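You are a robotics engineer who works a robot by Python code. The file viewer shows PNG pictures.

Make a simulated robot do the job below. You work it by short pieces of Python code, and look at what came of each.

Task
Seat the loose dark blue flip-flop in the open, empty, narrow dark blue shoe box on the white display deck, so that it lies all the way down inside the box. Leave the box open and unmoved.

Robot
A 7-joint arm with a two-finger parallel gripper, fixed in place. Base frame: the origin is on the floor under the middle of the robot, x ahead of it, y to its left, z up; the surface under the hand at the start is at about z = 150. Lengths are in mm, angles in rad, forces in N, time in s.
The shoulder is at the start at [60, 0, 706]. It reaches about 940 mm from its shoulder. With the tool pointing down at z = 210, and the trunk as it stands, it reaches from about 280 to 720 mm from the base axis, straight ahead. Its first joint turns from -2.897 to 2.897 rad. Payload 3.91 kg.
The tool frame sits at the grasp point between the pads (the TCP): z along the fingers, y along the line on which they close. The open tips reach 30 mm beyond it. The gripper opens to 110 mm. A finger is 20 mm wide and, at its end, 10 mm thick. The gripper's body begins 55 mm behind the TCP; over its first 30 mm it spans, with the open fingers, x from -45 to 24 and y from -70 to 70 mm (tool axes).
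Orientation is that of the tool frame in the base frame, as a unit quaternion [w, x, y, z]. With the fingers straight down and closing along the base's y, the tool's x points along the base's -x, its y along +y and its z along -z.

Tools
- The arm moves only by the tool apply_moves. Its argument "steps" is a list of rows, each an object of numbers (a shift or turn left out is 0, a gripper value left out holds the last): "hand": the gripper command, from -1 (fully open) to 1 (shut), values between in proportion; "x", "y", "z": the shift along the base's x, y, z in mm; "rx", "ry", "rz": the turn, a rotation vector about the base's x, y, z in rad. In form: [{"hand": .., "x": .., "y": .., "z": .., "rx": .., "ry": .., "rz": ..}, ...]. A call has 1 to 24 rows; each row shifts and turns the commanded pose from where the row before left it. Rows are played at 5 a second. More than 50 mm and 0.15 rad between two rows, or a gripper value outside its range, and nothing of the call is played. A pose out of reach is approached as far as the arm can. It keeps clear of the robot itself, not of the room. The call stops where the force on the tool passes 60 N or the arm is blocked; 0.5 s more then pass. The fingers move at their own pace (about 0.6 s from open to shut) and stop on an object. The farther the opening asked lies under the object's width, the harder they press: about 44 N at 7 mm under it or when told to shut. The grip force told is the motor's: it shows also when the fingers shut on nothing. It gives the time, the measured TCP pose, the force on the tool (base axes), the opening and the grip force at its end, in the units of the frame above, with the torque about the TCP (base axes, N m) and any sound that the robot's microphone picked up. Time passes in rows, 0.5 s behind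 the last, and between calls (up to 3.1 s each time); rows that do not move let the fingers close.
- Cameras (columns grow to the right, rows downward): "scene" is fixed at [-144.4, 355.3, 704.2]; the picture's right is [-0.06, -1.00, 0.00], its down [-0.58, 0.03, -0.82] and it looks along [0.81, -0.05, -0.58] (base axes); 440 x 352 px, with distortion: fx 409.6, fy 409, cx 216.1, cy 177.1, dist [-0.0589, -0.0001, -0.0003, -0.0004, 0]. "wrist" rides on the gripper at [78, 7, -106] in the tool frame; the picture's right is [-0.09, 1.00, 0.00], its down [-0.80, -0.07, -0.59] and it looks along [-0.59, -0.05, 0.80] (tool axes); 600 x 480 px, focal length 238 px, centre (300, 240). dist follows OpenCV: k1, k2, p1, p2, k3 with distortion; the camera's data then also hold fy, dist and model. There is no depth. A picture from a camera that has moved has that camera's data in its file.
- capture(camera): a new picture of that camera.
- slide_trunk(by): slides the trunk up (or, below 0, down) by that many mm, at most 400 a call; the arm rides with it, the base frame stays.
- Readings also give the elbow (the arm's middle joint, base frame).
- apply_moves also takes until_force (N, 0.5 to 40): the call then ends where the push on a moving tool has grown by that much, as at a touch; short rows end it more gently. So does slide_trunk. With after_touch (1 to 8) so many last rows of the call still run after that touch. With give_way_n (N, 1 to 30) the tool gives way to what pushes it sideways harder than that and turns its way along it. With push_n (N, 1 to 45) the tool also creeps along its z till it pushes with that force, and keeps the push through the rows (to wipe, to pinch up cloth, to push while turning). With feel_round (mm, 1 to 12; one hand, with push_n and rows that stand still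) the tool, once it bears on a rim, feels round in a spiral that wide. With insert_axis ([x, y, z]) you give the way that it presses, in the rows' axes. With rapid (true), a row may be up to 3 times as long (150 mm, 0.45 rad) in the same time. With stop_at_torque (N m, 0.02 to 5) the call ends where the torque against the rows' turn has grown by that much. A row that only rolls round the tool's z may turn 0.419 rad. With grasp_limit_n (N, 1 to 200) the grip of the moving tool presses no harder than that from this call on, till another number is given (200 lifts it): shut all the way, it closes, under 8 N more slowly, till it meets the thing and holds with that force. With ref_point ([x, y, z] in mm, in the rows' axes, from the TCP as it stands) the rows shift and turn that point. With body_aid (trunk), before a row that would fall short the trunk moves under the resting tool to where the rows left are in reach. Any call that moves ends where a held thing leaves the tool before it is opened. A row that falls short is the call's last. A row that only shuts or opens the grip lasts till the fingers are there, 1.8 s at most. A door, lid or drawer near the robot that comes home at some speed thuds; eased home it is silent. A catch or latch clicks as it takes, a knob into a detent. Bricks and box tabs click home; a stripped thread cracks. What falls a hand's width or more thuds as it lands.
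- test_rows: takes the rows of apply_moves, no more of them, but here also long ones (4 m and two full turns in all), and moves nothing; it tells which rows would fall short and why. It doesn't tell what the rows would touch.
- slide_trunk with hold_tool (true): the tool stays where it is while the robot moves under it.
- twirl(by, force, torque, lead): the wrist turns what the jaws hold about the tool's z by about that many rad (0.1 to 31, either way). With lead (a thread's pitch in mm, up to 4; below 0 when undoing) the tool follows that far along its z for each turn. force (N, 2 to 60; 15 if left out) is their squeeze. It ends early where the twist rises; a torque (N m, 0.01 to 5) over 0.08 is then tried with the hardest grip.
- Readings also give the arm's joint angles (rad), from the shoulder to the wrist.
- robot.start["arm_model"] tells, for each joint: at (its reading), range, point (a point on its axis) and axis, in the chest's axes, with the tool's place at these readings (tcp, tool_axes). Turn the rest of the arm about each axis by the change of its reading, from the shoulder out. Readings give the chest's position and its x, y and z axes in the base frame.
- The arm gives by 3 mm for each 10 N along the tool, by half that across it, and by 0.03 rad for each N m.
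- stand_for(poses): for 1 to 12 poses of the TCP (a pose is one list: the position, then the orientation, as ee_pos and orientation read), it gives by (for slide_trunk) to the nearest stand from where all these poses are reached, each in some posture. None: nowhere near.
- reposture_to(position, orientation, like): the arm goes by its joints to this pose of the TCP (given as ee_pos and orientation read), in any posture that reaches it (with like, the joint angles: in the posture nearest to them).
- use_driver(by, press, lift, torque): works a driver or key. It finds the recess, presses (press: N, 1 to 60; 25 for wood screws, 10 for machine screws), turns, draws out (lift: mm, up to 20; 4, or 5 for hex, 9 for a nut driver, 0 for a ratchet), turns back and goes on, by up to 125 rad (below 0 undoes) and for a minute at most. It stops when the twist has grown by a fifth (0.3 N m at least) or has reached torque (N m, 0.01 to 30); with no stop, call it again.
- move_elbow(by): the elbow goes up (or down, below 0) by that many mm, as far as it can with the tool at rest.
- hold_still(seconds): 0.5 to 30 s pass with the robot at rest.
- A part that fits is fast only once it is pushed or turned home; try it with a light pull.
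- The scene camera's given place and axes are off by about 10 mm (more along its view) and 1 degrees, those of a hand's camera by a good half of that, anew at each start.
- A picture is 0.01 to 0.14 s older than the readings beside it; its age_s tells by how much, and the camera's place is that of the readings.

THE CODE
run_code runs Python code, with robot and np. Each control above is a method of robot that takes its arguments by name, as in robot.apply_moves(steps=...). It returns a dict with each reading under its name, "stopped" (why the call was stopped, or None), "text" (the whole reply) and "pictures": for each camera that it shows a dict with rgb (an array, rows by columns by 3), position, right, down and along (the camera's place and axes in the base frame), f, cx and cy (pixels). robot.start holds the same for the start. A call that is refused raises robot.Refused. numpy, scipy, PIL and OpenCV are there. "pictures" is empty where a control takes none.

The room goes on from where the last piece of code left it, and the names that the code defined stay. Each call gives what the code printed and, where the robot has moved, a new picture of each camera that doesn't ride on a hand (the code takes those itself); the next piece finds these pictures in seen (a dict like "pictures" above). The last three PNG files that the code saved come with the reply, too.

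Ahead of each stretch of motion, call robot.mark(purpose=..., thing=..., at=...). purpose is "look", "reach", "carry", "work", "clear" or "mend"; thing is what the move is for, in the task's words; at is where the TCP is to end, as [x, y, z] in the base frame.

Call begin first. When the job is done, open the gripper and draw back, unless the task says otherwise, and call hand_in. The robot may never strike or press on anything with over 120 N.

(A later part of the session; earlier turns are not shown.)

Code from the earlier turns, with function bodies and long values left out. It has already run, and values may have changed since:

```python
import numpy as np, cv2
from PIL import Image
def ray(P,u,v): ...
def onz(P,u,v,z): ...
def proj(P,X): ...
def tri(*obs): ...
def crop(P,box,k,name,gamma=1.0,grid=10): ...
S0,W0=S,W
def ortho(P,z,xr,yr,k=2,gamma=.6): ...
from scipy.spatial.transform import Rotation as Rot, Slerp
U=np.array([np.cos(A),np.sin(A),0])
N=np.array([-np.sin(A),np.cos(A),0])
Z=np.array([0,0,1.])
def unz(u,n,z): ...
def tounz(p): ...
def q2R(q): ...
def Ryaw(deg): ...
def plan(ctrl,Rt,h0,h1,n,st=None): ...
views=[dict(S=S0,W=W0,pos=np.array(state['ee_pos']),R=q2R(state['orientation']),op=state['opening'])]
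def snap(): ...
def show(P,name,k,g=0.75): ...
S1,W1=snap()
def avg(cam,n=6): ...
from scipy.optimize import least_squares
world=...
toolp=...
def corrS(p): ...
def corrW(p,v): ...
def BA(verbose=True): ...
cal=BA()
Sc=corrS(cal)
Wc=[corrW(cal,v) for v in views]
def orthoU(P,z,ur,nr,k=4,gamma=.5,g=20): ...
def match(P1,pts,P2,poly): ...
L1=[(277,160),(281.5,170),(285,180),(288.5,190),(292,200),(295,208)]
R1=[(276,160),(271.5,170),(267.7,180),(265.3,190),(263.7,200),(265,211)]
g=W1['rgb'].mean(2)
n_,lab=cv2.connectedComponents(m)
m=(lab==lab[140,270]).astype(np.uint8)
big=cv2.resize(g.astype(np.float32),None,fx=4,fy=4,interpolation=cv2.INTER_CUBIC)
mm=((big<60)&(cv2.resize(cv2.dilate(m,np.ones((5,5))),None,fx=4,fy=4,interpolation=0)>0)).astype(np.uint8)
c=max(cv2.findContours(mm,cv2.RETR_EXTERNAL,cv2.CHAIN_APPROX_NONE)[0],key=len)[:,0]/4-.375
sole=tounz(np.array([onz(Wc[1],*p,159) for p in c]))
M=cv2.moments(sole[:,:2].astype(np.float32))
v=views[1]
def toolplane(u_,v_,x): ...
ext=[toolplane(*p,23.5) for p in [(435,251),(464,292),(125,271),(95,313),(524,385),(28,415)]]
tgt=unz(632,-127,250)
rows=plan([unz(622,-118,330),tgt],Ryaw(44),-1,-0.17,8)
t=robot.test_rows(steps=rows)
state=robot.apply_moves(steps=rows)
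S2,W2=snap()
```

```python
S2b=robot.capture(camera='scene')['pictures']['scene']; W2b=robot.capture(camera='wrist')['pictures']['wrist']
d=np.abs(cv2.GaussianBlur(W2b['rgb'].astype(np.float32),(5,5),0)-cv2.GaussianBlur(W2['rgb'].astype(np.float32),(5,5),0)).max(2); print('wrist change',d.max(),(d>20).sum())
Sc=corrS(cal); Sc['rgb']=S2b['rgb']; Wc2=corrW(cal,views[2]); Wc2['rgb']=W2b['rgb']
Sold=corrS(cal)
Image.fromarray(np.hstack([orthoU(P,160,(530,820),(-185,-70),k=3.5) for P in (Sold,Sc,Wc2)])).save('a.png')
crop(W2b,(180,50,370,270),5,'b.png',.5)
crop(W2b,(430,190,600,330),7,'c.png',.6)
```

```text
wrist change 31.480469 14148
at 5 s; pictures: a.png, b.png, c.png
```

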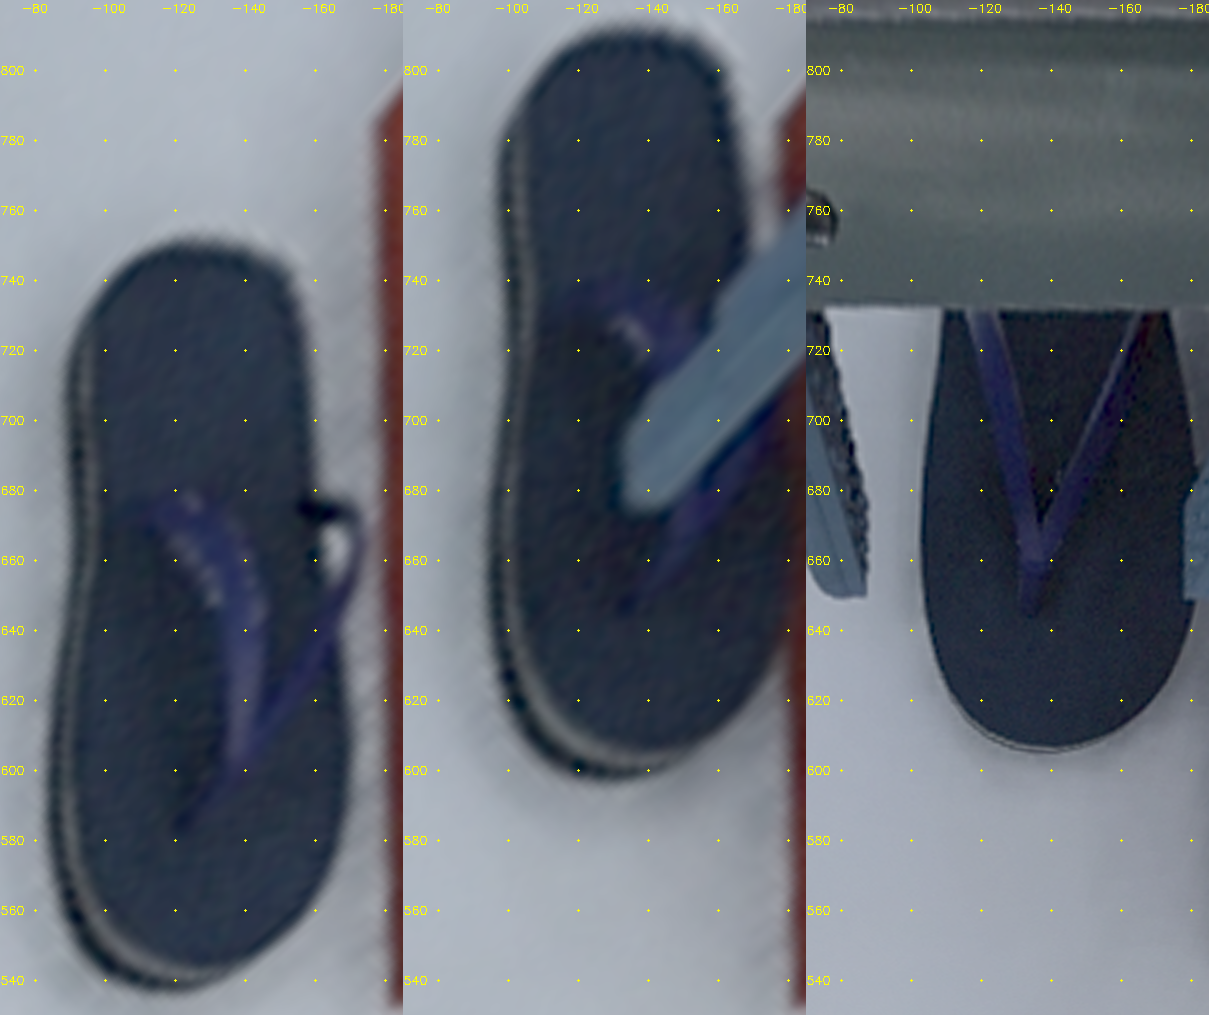

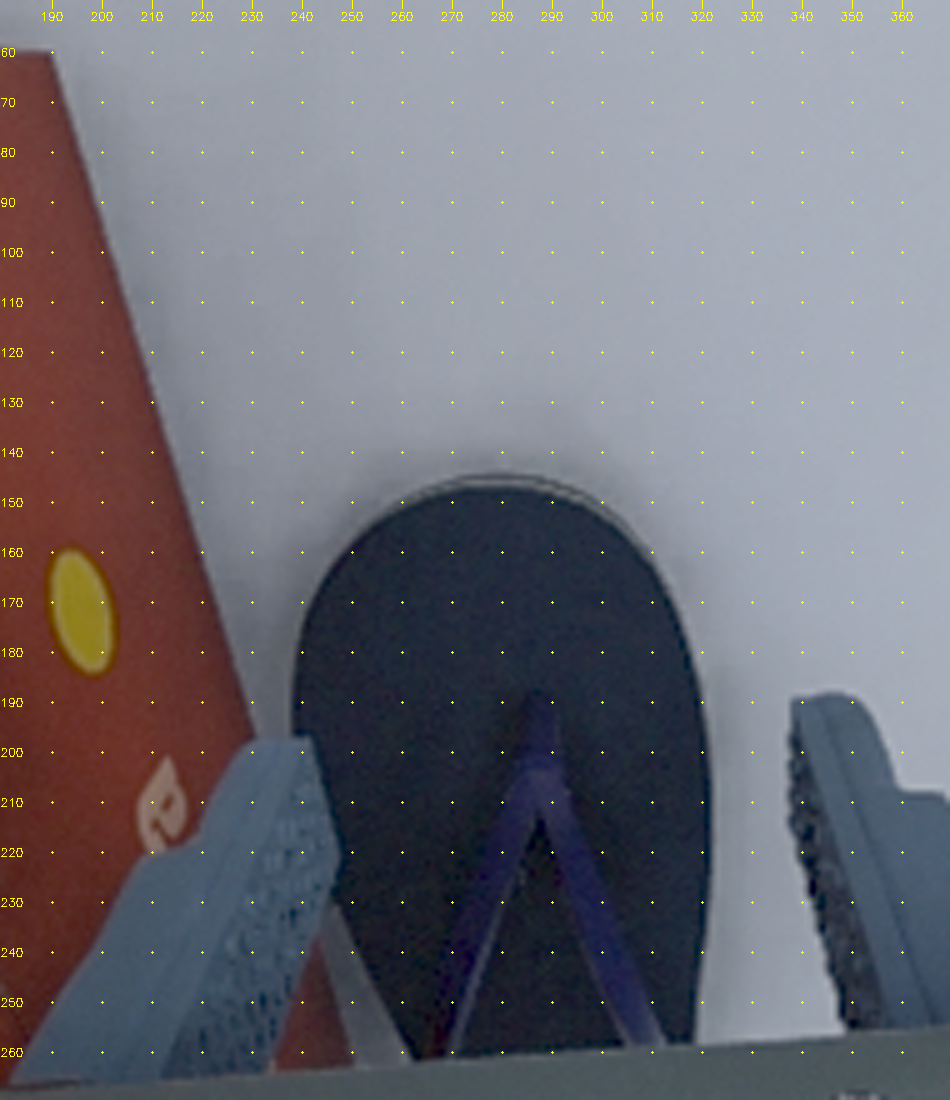

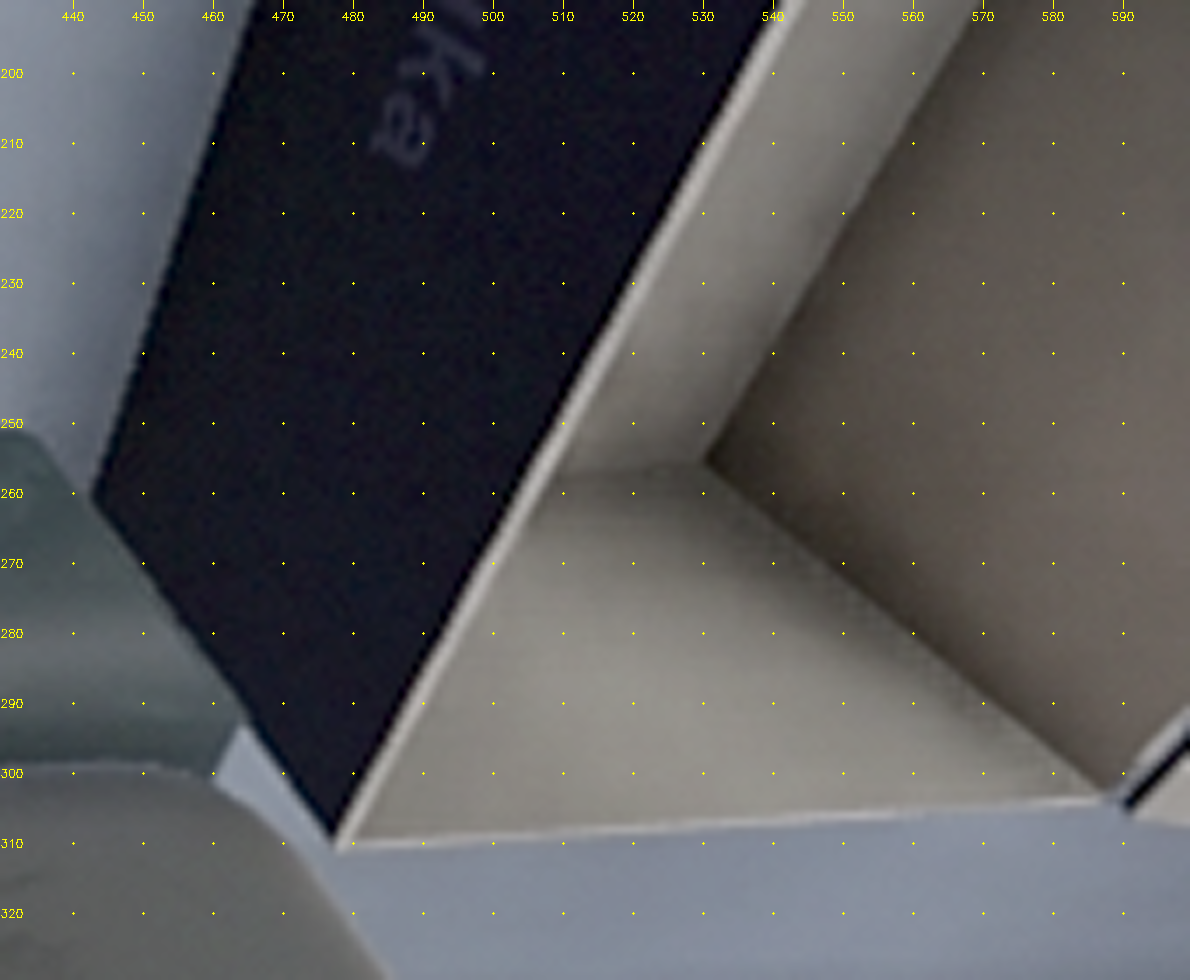

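```python
def blob(P,u,v,r):
    a=P['rgb'].astype(float)[max(v-r,0):v+r,max(u-r,0):u+r]; m=(a[...,1]>0.62*a[...,0])&(a[...,2]<0.6*a[...,1])
    ys,xs=np.nonzero(m); return xs.mean()+max(u-r,0),ys.mean()+max(v-r,0)
world['o1'][2]=(190,60); world['d1'][2]=blob(W2,196,171,18); world['d2'][2]=blob(W2,33,282,40)
print(world['d1'],world['d2'])
world['bxt4']={'S':(92.3,185.2),2:(477.5,311.3)}
world['bxt3'][2]=(589,304)
world['post2']={'S':tuple(proj(Sc,unz(647,-134,160))[0]),2:(287,191)}
cal=BA()
Sc=corrS(cal); Wc=[corrW(cal,v) for v in views]
print('lower box top edge',[tounz(onz(Wc[2],*p,256)).round(1) for p in [(83,55),(123,137),(181,250)]])
print('2nd box bottom edge',[tounz(onz(Wc[2],*p,256.5)).round(1) for p in [(32,40),(108,168),(166,265)]])
print('lower box foot',[tounz(onz(Wc[2],*p,147)).round(1) for p in [(190,60),(231,197),(251,262)]])
print('post',tounz(onz(Wc[1],276.7,150,160)),tounz(onz(Wc[2],287,191,160)))
print('L',[tounz(onz(Wc[2],*p,185.5)).round(1) for p in [(297,228),(304,246),(309,258)]])
print('R',[tounz(onz(Wc[2],*p,186)).round(1) for p in [(278,229),(272.3,246),(268,260)]])
print('oldL',[tounz(onz(Wc[1],*p,z)).round(1) for p,z in zip(L1,[179,183,186,185,178,160])])
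print('oldR',[tounz(onz(Wc[1],*p,z)).round(1) for p,z in zip(R1,[179,184,186.5,186,181,160])])
Sn=dict(Sc); Sn['rgb']=S2['rgb']
Image.fromarray(np.hstack([orthoU(Wc[1],160,(530,760),(-175,-85),k=3.5),orthoU(Wc[2],160,(591,821),(-185,-95),k=3.5),orthoU(Sc,160,(530,760),(-170,-80),k=3.5),orthoU(Sn,160,(591,821),(-180,-90),k=3.5)])).save('a.png')
```

```text
{'S': (226.8, 174), 1: (225.2, 182.6), 2: (np.float64(195.94146341463414), np.float64(171.95609756097562))} {'S': (234, 127.8), 1: (181.3, 221.5), 2: (np.float64(32.765738758029975), np.float64(282.1901498929336))}
scene [-7.6 -7.5  5.4] [-0.4   0.25  0.33] wrist [ -0.8   4.3 -10.3] [-0.27  0.52  0.27] cost 27.78638956684859
[('d2', 1, array([0.3, 2.6])), ('bxt4', 'S', array([-0.2, -0.9]))]
o1 [ 543.6 -194.   146.4] [0.7 0.6 1.5]
o1r [ 545.6 -295.3  146.4] [1.4 1.  1.7]
l1bl [ 543.4 -212.7  162. ] [1.1 0.7 1.8]
l1tr [ 544.7 -277.1  207.7] [1.2 0.8 1.7]
l2bl [ 538.4 -226.1  272.4] [0.9 0.6 1.3]
l2tl [ 538.7 -226.2  318. ] [0.9 0.5 1.2]
o2b [ 538.4 -207.8  255.2] [0.9 0.6 1.5]
d1 [ 608.6 -193.1  200. ] [1.6 0.6 2.5]
d2 [ 602.6 -205.1  311.8] [1.4 0.7 1.1]
d3 [ 728.5 -224.2  367.4] [1.7 1.3 1.5]
o2far [ 798.4 -201.5  367.2] [1.9 1.6 1.5]
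F [ 563.1 -228.7  367.1] [1.  0.6 1. ]
F2 [ 555.5 -228.7  367.7] [0.8 0.5 1. ]
star1 [ 593.1 -245.   367.2] [1.1 0.6 1.1]
star2 [ 604.2 -241.1  367.2] [1.  0.6 1.1]
post [ 584.2 -122.4  160.6] [1.1 1.  1.9]
bxb [502.   38.1 146.4] [0.7 0.8 1.5]
bxt1 [501.   37.1 217.6] [0.7 0.8 1.7]
bxt2 [500.4 140.  215.6] [0.8 0.8 1.3]
bxt3 [759.7 142.2 220.1] [0.9 1.7 1.2]
bxt4 [762.5  42.  219.5] [0.9 1.8 1.4]
post2 [ 647.1 -133.8  160.6] [1.3 0.9 2.6]
s1 [ 23.7  45.7 -62.8]
s2 [ 23.7  25.  -62.8]
s3 [ 23.9 -25.1 -62.9]
s4 [ 23.7 -45.9 -62.7]
led [ 25.5   6.5 -86.8]
tL1 [10.  55.4 30.5]
tL2 [-9.  55.4 29.9]
tR1 [ 10.6 -55.1  30. ]
tR2 [ -8.9 -55.4  29.8]
lower box top edge [array([ 543.8, -192.2,  256. ]), array([ 572.1, -192.5,  256. ]), array([ 635.4, -191.5,  256. ])]
2nd box bottom edge [array([ 538.2, -207.2,  256.5]), array([ 584.4, -206.3,  256.5]), array([ 645.7, -204.9,  256.5])]
lower box foot [array([ 543.6, -193.6,  147. ]), array([ 654.5, -192.2,  147. ]), array([ 742.2, -190.4,  147. ])]
post [ 583.51100622 -122.45692237  160.        ] [ 647.15849317 -133.93119882  160.        ]
L [array([ 672.4, -126.8,  185.5]), array([ 693.5, -122.1,  185.5]), array([ 709. , -118.3,  185.5])]
R [array([ 671.6, -144. ,  186. ]), array([ 690.4, -152.2,  186. ]), array([ 707.6, -159.3,  186. ])]
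oldL [array([ 591.6, -121.8,  179. ]), array([ 604.5, -117.3,  183. ]), array([ 618. , -114.1,  186. ]), array([ 633.8, -111.1,  185. ]), array([ 653.4, -108.5,  178. ]), array([ 677. , -106.7,  160. ])]
oldR [array([ 591.5, -123.2,  179. ]), array([ 602.8, -130.8,  184. ]), array([ 615.5, -138. ,  186.5]), array([ 630.1, -144.1,  186. ]), array([ 647.8, -150.3,  181. ]), array([ 677.7, -156.3,  160. ])]
at 5 s; pictures: a.png
```

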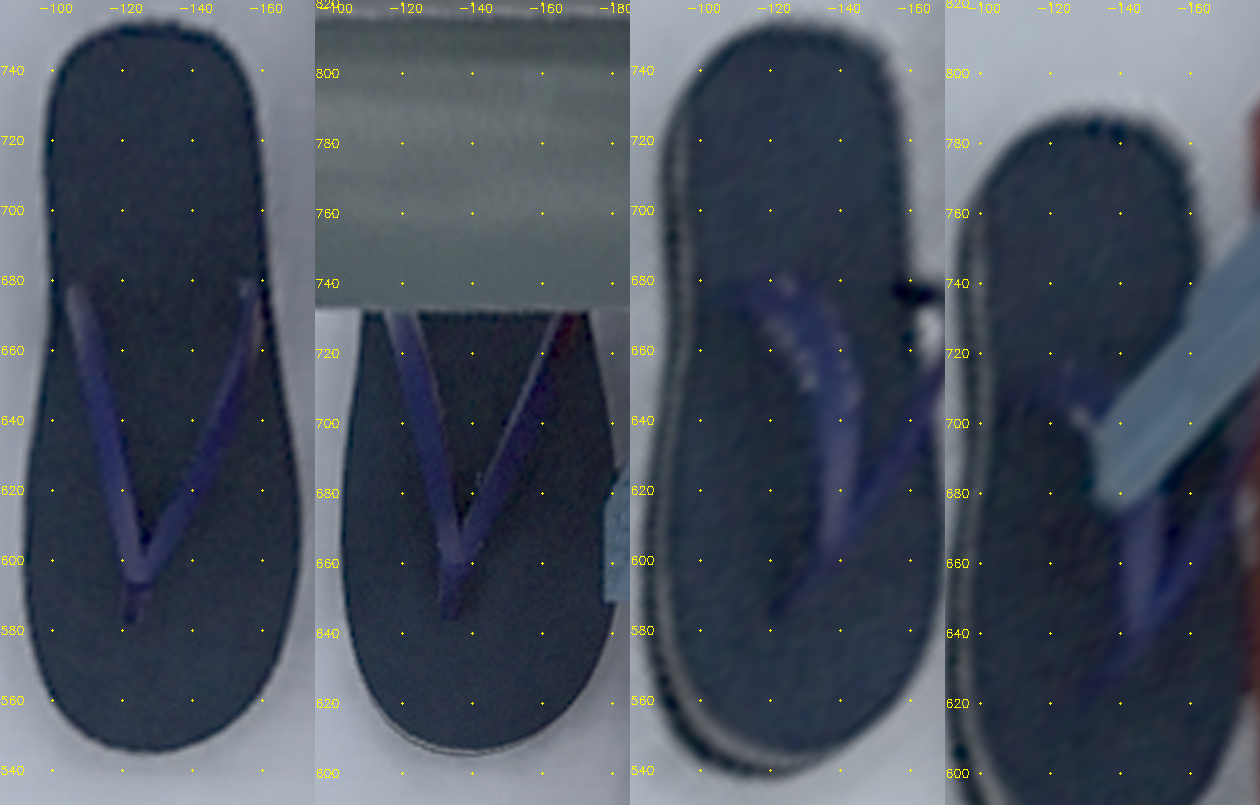

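```python
v=views[1]; print('finger step',toolplane(410,205,10),toolplane(400,204,10),toolplane(170,224,10),toolplane(387,187,10))
S2c=robot.capture(camera='scene')['pictures']['scene']; W2c=robot.capture(camera='wrist')['pictures']['wrist']
def wr(P,Q): P=dict(P); P['rgb']=Q['rgb']; return P
Image.fromarray(np.hstack([orthoU(P,160,(591,821),(-185,-95),k=3.5) for P in (wr(Wc[2],W2b),wr(Wc[2],W2c),wr(Sc,S2b),wr(Sc,S2c))])).save('a.png')
Rg=Rot.from_rotvec(-np.radians(4)*U)*Ryaw(44.5)
print('tool z',tounz(Rg.apply([0,0,1])))
G=unz(693.5,-137.4,200.5)
rows=plan([unz(690,-132,248),G],Rg,-.17,-.09,8)
print(robot.test_rows(steps=rows)['text'])
def q(R): x,y,z,w=R.as_quat(); return [w,x,y,z]
print(robot.stand_for(poses=[list(map(float,list(G)+q(Rg))),list(map(float,list(unz(615,90,203))+q(Rg)))])['text'])
```

```text
finger step [10.  66.8 -0.2] [10.  62.1  1.8] [ 10.  -70.3   0.3] [10.  61.8 25.1]
tool z [-4.41354922e-18 -6.97564737e-02 -9.97564050e-01]
every row is in reach
by: -100.0
at 5 s; pictures: scene, a.png
```

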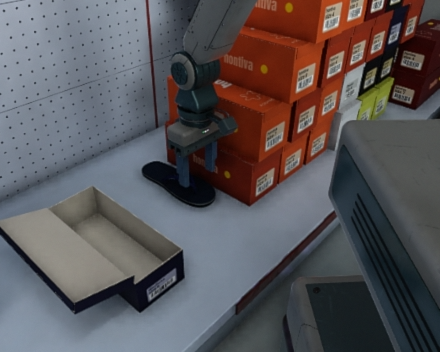

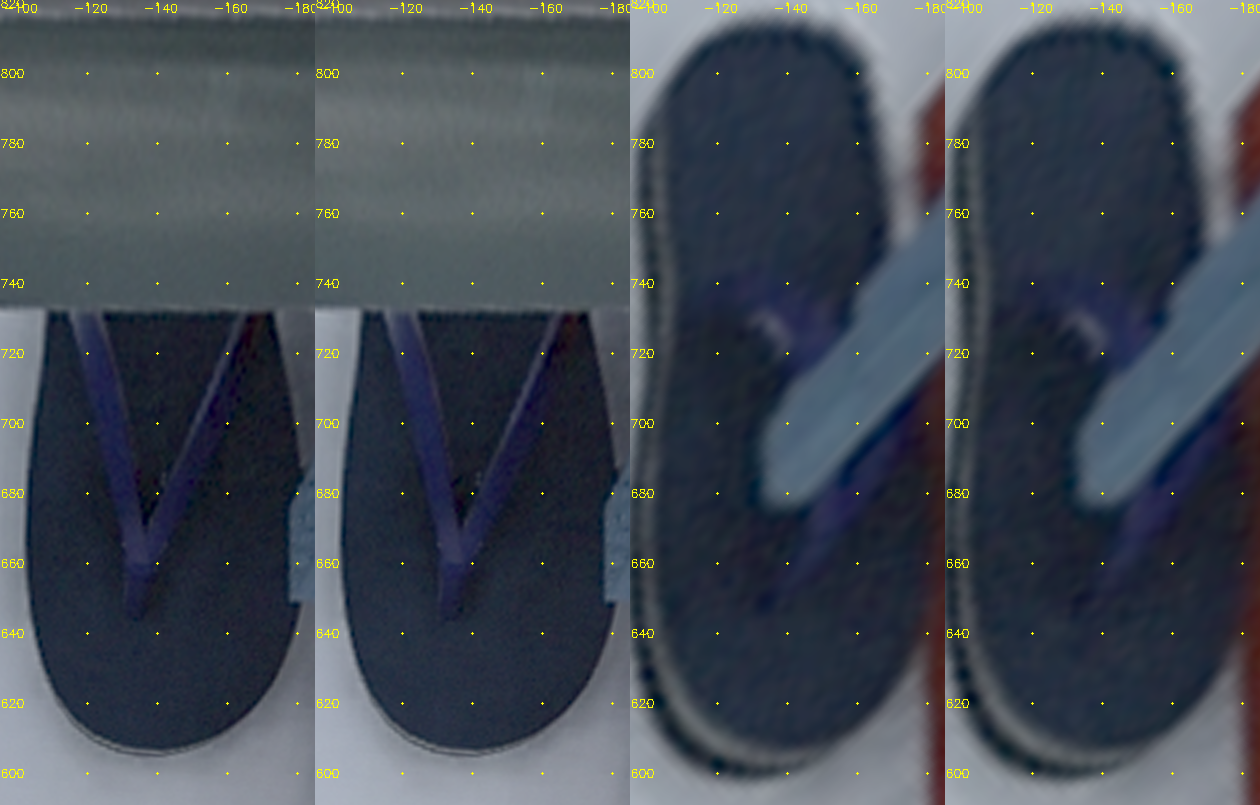

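```python
G1=G-12*Rg.apply([0,0,1])
rows=plan([unz(690,-132,248),G1],Rg,-.17,-.09,7)
robot.mark(purpose='reach',thing='dark blue flip-flop',at=G.round(1).tolist())
state=robot.apply_moves(steps=rows); print(state['text'],tounz(state['ee_pos']),tounz(G1))
print(tounz(q2R(state['orientation']).apply([0,0,1])))
S3,W3=snap(); crop(S3,(120,70,260,225),7,'a.png',.6,0)
Wc3=corrW(cal,views[3])
crop(W3,(180,60,420,290),4,'b.png',.5,20)
Image.fromarray(np.hstack([orthoU(Wc3,160,(591,780),(-195,-85),k=4),orthoU(Wc3,184,(591,780),(-195,-85),k=4)])).save('c.png')
```

```text
time_s: 6.9
ee_pos: [594.5, 383.4, 212.6]
orientation: [0.01, -0.377, 0.926, -0.03]
wrist_force: [0.4, -0.8, -0.4]
moment: [0.03, 0.01, 0.01]
opening: 61.2
grip_force: 0.1
joint angles: [-0.618, 1.684, 0.077, 0.628, -0.188, 0.829, -0.037]
elbow: [364.2, 218.8, 626.9]
joints allow a turn about the tool's z of: [3.316, -3.142]
trunk travel left (down, up): [-151.0, 459.0]
chest position: [-0.7, -0.0, 706.4]
chest axes: [[1.0, 0.0, -0.0001], [0.0, 1.0, -0.0002], [0.0001, 0.0002, 1.0]] [ 693.97953054 -137.17952179  212.6       ] [ 693.5        -136.56292232  212.4707686 ]
[-0.00376158 -0.06308278 -0.99800121]
at 7 s; pictures: scene, a.png, b.png, c.png
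```

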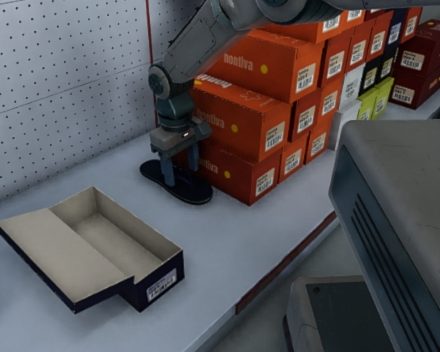

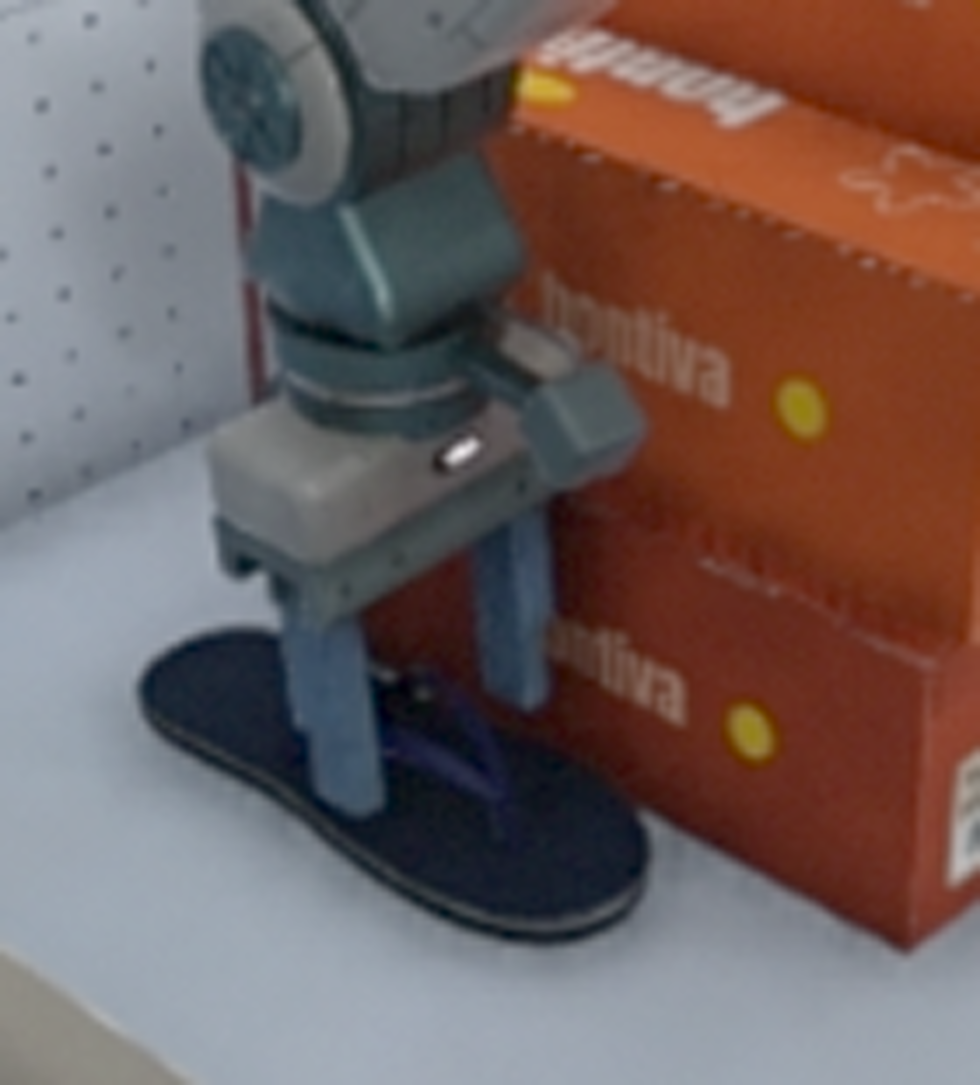

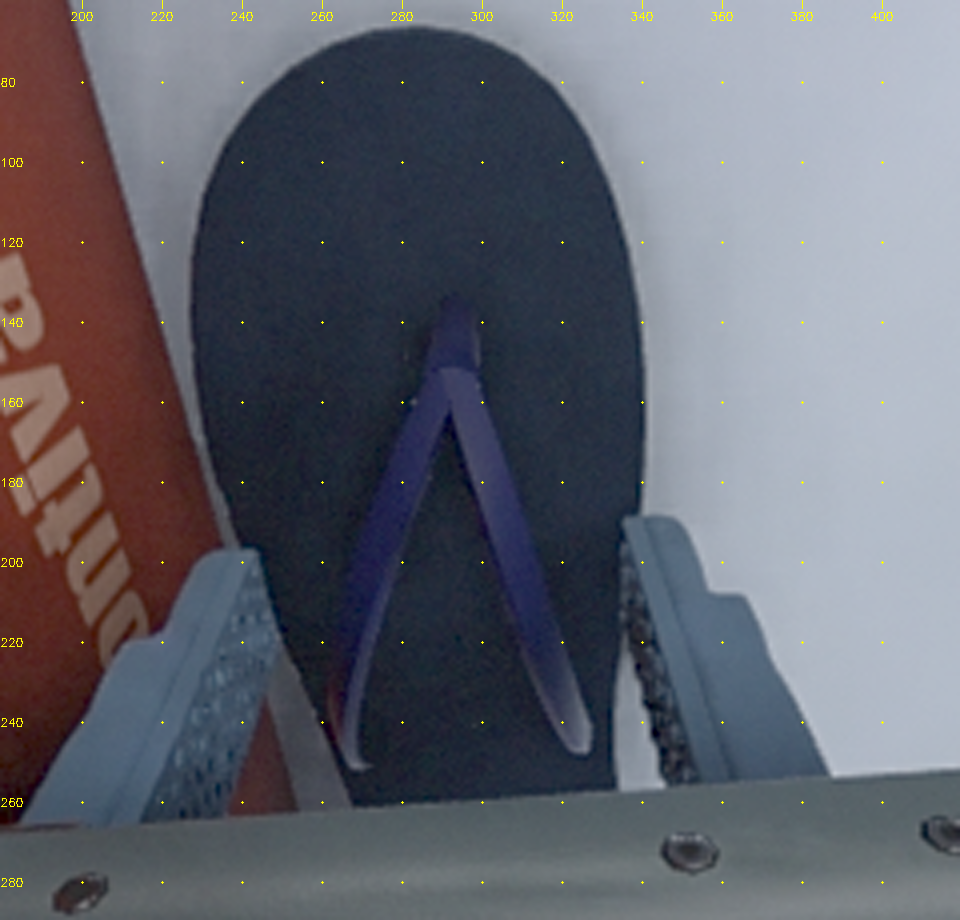

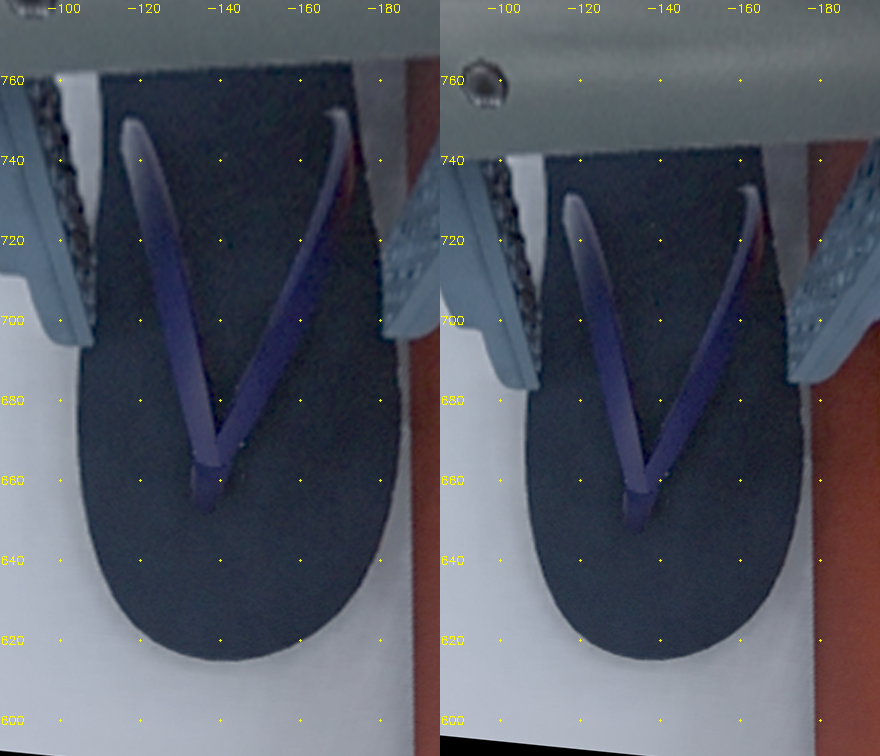

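```python
W3b=robot.capture(camera='wrist')['pictures']['wrist']
def toe(P): 
    g=P['rgb'][:,280:290].mean((1,2)); return int(np.argmax(g[30:]<0.5*g[30:45].mean()))+30
print(toe(W3),toe(W3b)); assert abs(toe(W3)-toe(W3b))<=1
Rg=Rot.from_rotvec(-np.radians(4.2)*U)*Ryaw(44.5)
G=unz(702,-138.3,200.5)
rows=plan([G],Rg,None,None,3)
assert 'every row' in robot.test_rows(steps=rows)['text']
robot.mark(purpose='reach',thing='dark blue flip-flop',at=G.round(1).tolist())
state=robot.apply_moves(steps=rows,until_force=5); print(state['stopped'],state['wrist_force'],tounz(state['ee_pos']))
if not state['stopped']:
    state=robot.apply_moves(steps=[dict(hand=1)],grasp_limit_n=18); print(state['text'],tounz(state['ee_pos']))
S4,W4=snap(); crop(S4,(120,70,260,225),7,'a.png',.6,0)
crop(W4,(180,30,420,290),4,'b.png',.5,20)
```

```text
66 66
None [-0.2, -0.7, 0.5] [ 702.53545354 -137.10089905  200.5       ]
time_s: 9.5
ee_pos: [602.7, 390.5, 201.2]
orientation: [0.016, -0.38, 0.924, -0.035]
wrist_force: [-0.3, 0.7, 0.0]
mean force: [-0.51, 0.2, 0.68]
moment: [0.03, -0.06, -0.03]
opening: 44.2
grip_force: 15.6
joint angles: [-0.63, 1.794, 0.077, 0.422, -0.19, 0.92, -0.052]
elbow: [351.2, 216.1, 582.6]
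joints allow a turn about the tool's z of: [3.142, -2.967]
trunk travel left (down, up): [-151.0, 459.0]
chest position: [-0.8, -0.1, 706.4]
chest axes: [[1.0, 0.0, 0.0], [0.0, 1.0, -0.0002], [0.0, 0.0002, 1.0]] [ 704.81019133 -137.76840784  201.2       ]
at 10 s; pictures: scene, a.png, b.png
```

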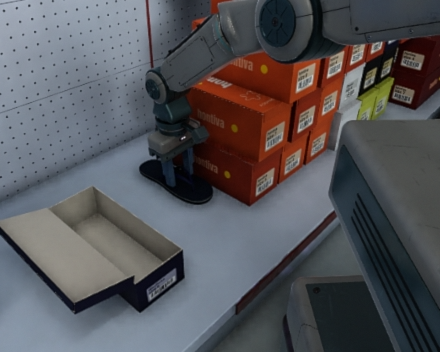

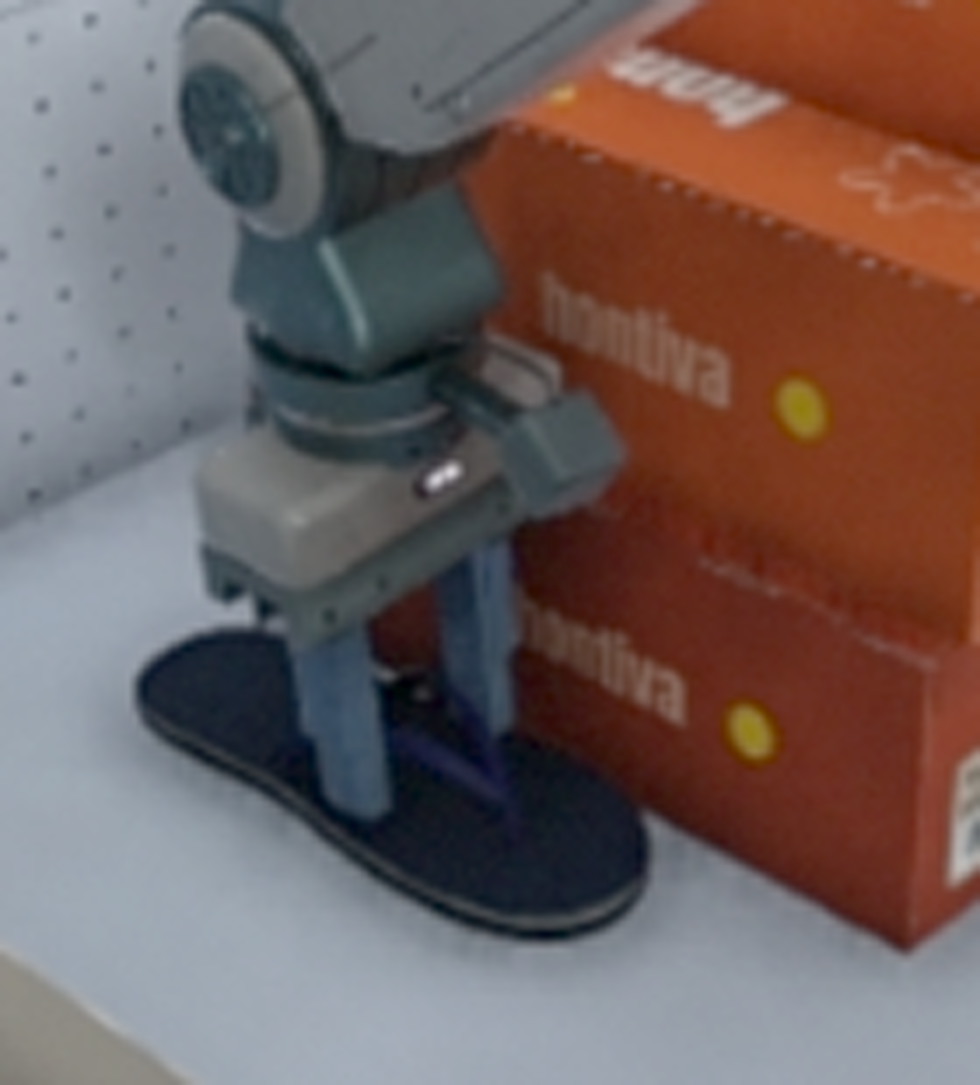

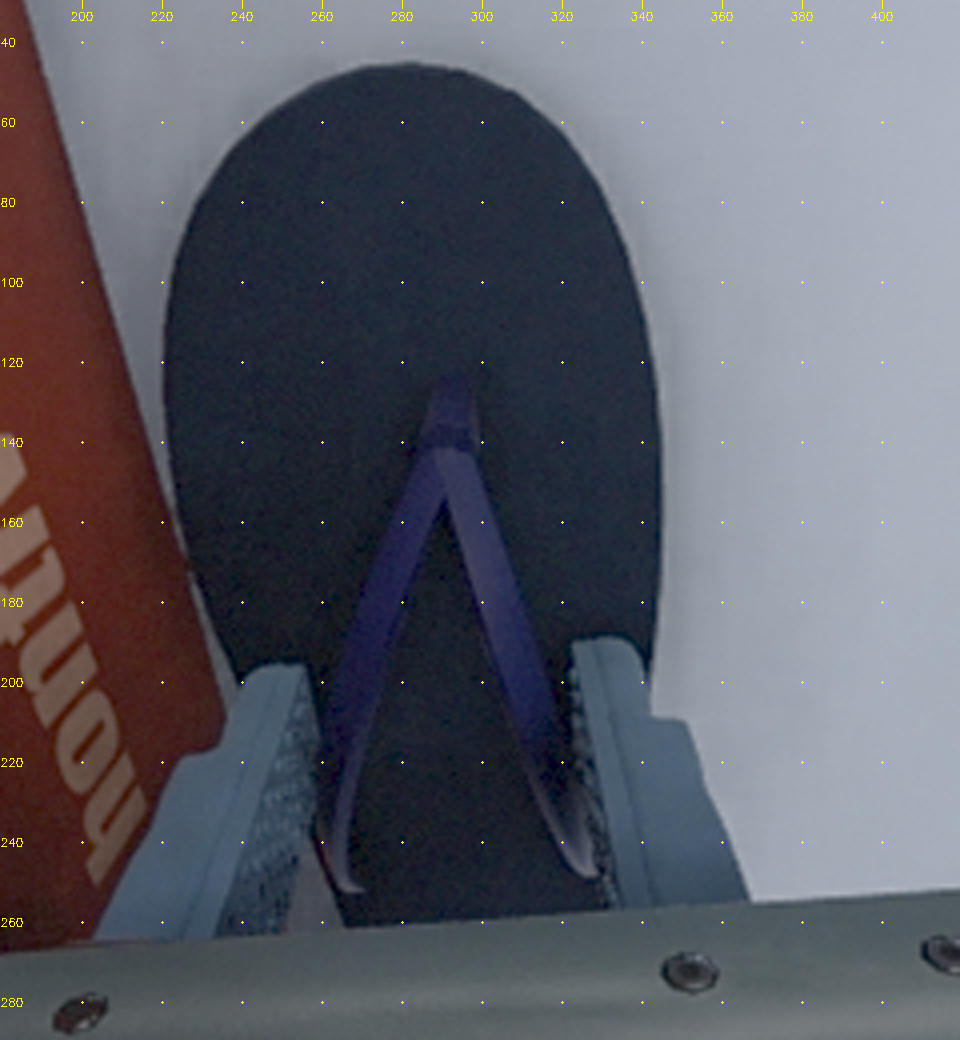

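```python
above=unz(617,93,298)
rows=plan([unz(702,-130,265),unz(675,-80,298)],Rg,None,None,7)
assert 'every row' in robot.test_rows(steps=rows)['text']
robot.mark(purpose='carry',thing='dark blue flip-flop',at=above.round(1).tolist())
state=robot.apply_moves(steps=rows); print(state['text'],tounz(state['ee_pos']))
S5,W5=snap(); crop(S5,(0,40,280,330),4,'a.png',.6,0)
crop(W5,(180,30,420,290),4,'b.png',.5,20); show(W5,'c.png',2,.6)
```

```text
time_s: 10.7
ee_pos: [576.5, 398.7, 264.7]
orientation: [0.016, -0.38, 0.924, -0.033]
wrist_force: [-0.4, -0.7, -0.1]
moment: [0.0, 0.03, 0.0]
opening: 25.3
grip_force: 0.1
joint angles: [-0.654, 1.492, 0.059, 0.89, -0.195, 0.754, 0.021]
elbow: [361.4, 234.5, 698.2]
joints allow a turn about the tool's z of: [3.491, -3.316]
trunk travel left (down, up): [-151.0, 459.0]
chest position: [-0.7, -0.0, 706.3]
chest axes: [[1.0, 0.0001, -0.0002], [-0.0001, 1.0, -0.0003], [0.0002, 0.0003, 1.0]]
stopped in row 5: the held thing left the tool; the commanded pose is now the measured one [ 691.6596872  -113.66977217  264.7       ]
at 11 s; pictures: scene, a.png, b.png, c.png
```

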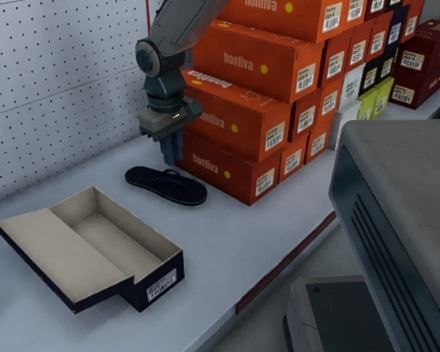

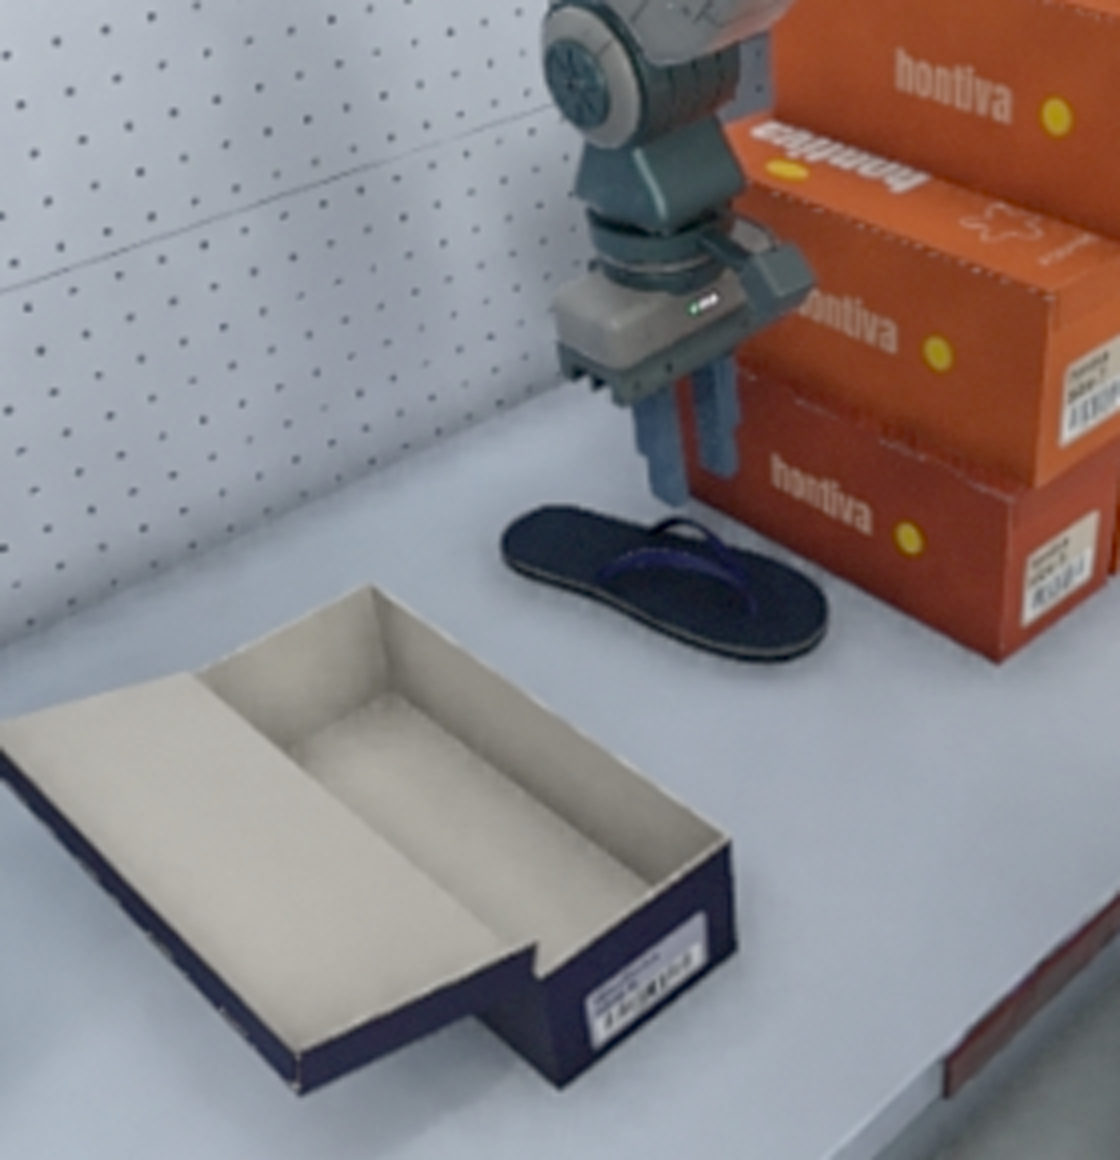

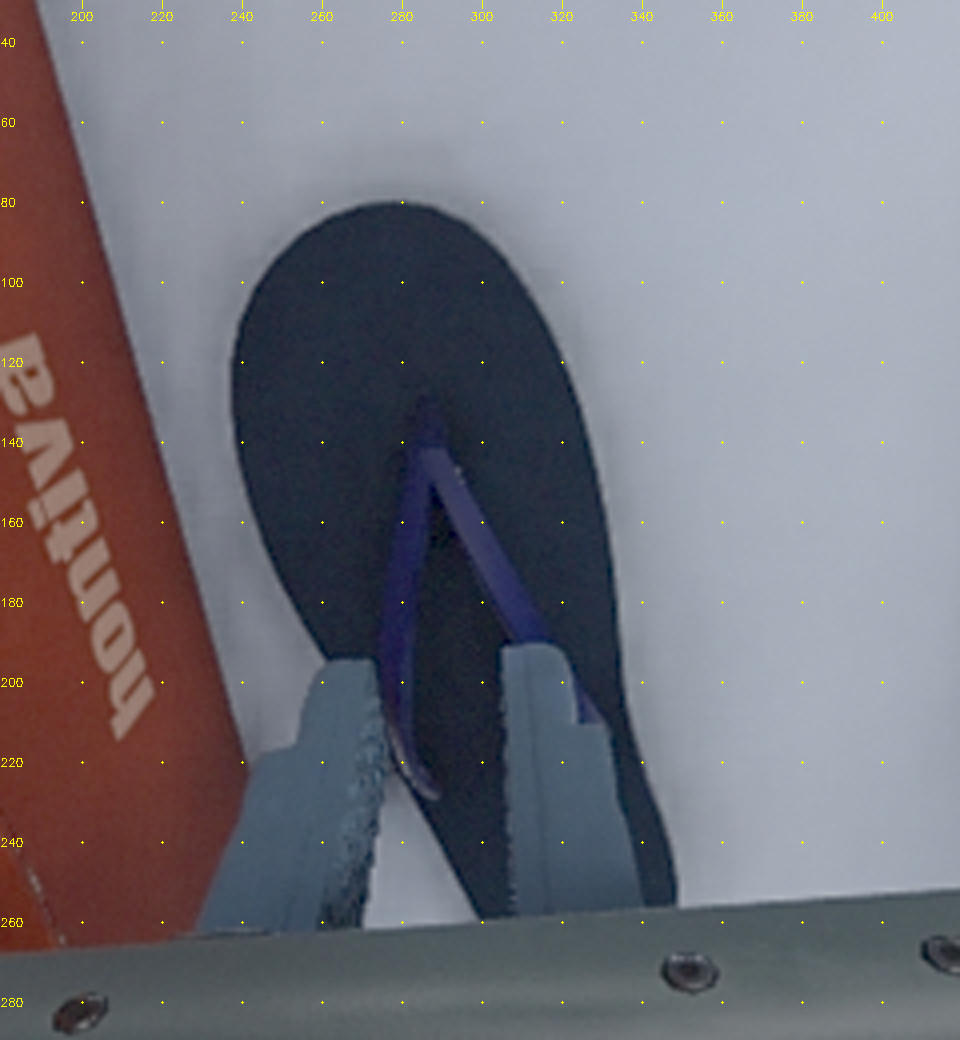

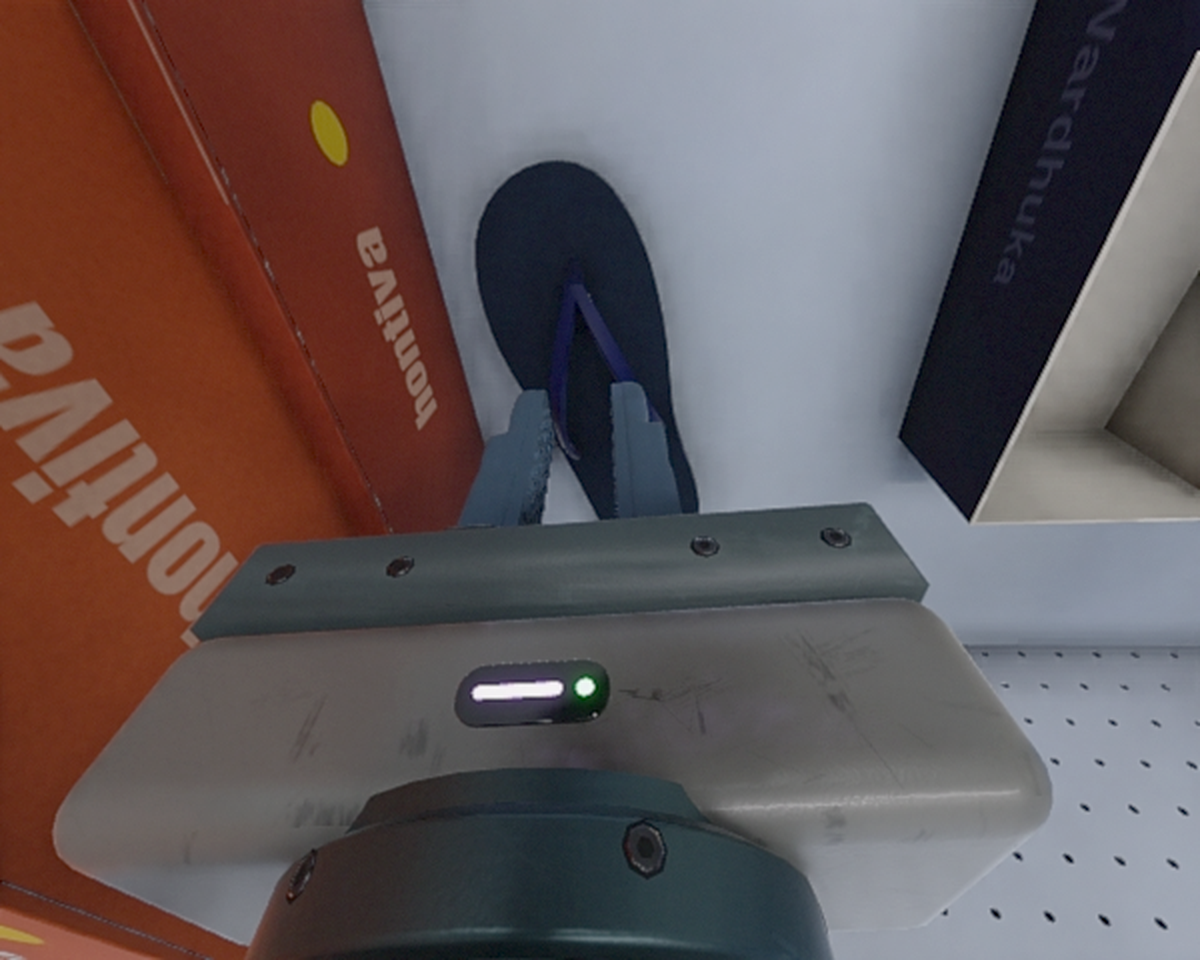

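```python
from scipy.ndimage import map_coordinates, gaussian_filter1d
Wc=[corrW(cal,v) for v in views]
S5b=robot.capture(camera='scene')['pictures']['scene']; W5b=robot.capture(camera='wrist')['pictures']['wrist']
def prof(P,X):
    uv=proj(P,X); return map_coordinates(P['rgb'].astype(float).mean(2),[uv[:,1],uv[:,0]],order=1)
def edge_n(P,u,n0,n1,z):
    ns=np.linspace(n0,n1,200); g=prof(P,np.array([unz(u,n,z) for n in ns])); d=gaussian_filter1d(g,4,order=1); return ns[d.argmax()]
tmpl=[]
for u in range(570,741,10):
    a=[edge_n(Wc[1],u,-104 if u<735 else -108,-85,160),edge_n(Wc[1],u,-150,-180,160),edge_n(Wc[0],u,-104 if u<735 else -108,-85,160)]
    tmpl.append((u,a[0],a[1])); print(u,np.round(a,1),'w',round(a[0]-a[1],1),'c',round((a[0]+a[1])/2,1))
tmpl=np.array(tmpl)
print('box inner near',[tounz(onz(Wc[1],*p,217.5)).round(1) for p in [(425,66),(530,52.5)]])
print('box inner far',[tounz(onz(Wc[2],*p,217.5)).round(1) for p in [(480.3,309),(587,302.8)]])
print('far corner',tounz(tri((Wc[2],477.5,311.3),(Wc[5],485,260.5),(Sc,92.3,185.2))[0]))
Image.fromarray(np.hstack([orthoU(P,160,(591,840),(-185,-45),k=4) for P in (wr(Wc[5],W5b),wr(Sc,S5b))])).save('a.png')
crop(W5b,(430,160,600,290),7,'b.png',.6)
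```

```text
570 [ -95.3 -164.2  -95.7] w 68.9 c -129.7
580 [ -92.8 -167.5  -93.1] w 74.7 c -130.2
590 [ -91.1 -169.7  -91.8] w 78.6 c -130.4
600 [ -90.6 -171.   -91.4] w 80.3 c -130.8
610 [ -91.4 -171.6  -91.5] w 80.2 c -131.5
620 [ -91.  -170.8  -92.1] w 79.8 c -130.9
630 [ -92.  -169.7  -92.7] w 77.8 c -130.9
640 [ -94.3 -167.9  -94.2] w 73.7 c -131.1
650 [ -95.3 -166.3  -95.7] w 71.0 c -130.8
660 [ -97.6 -165.1  -97.2] w 67.5 c -131.3
670 [ -98.7 -163.7  -98.4] w 65.1 c -131.2
680 [ -98.1 -162.5  -98.8] w 64.4 c -130.3
690 [ -97.5 -161.8  -98.3] w 64.3 c -129.6
700 [ -96.9 -161.2  -97.6] w 64.2 c -129.0
710 [ -97.3 -160.9  -97. ] w 63.5 c -129.1
720 [ -96.6 -159.5  -96.8] w 62.8 c -128.1
730 [ -97.5 -158.1  -97.4] w 60.6 c -127.8
740 [-100.3 -155.4  -99.8] w 55.2 c -127.8
box inner near [array([503.9,  39.9, 217.5]), array([502.9, 137. , 217.5])]
box inner far [array([762.2,  45.7, 217.5]), array([761.6, 144.1, 217.5])]
far corner [761.91937624  42.43658931 218.8       ]
at 12 s; pictures: a.png, b.png
```

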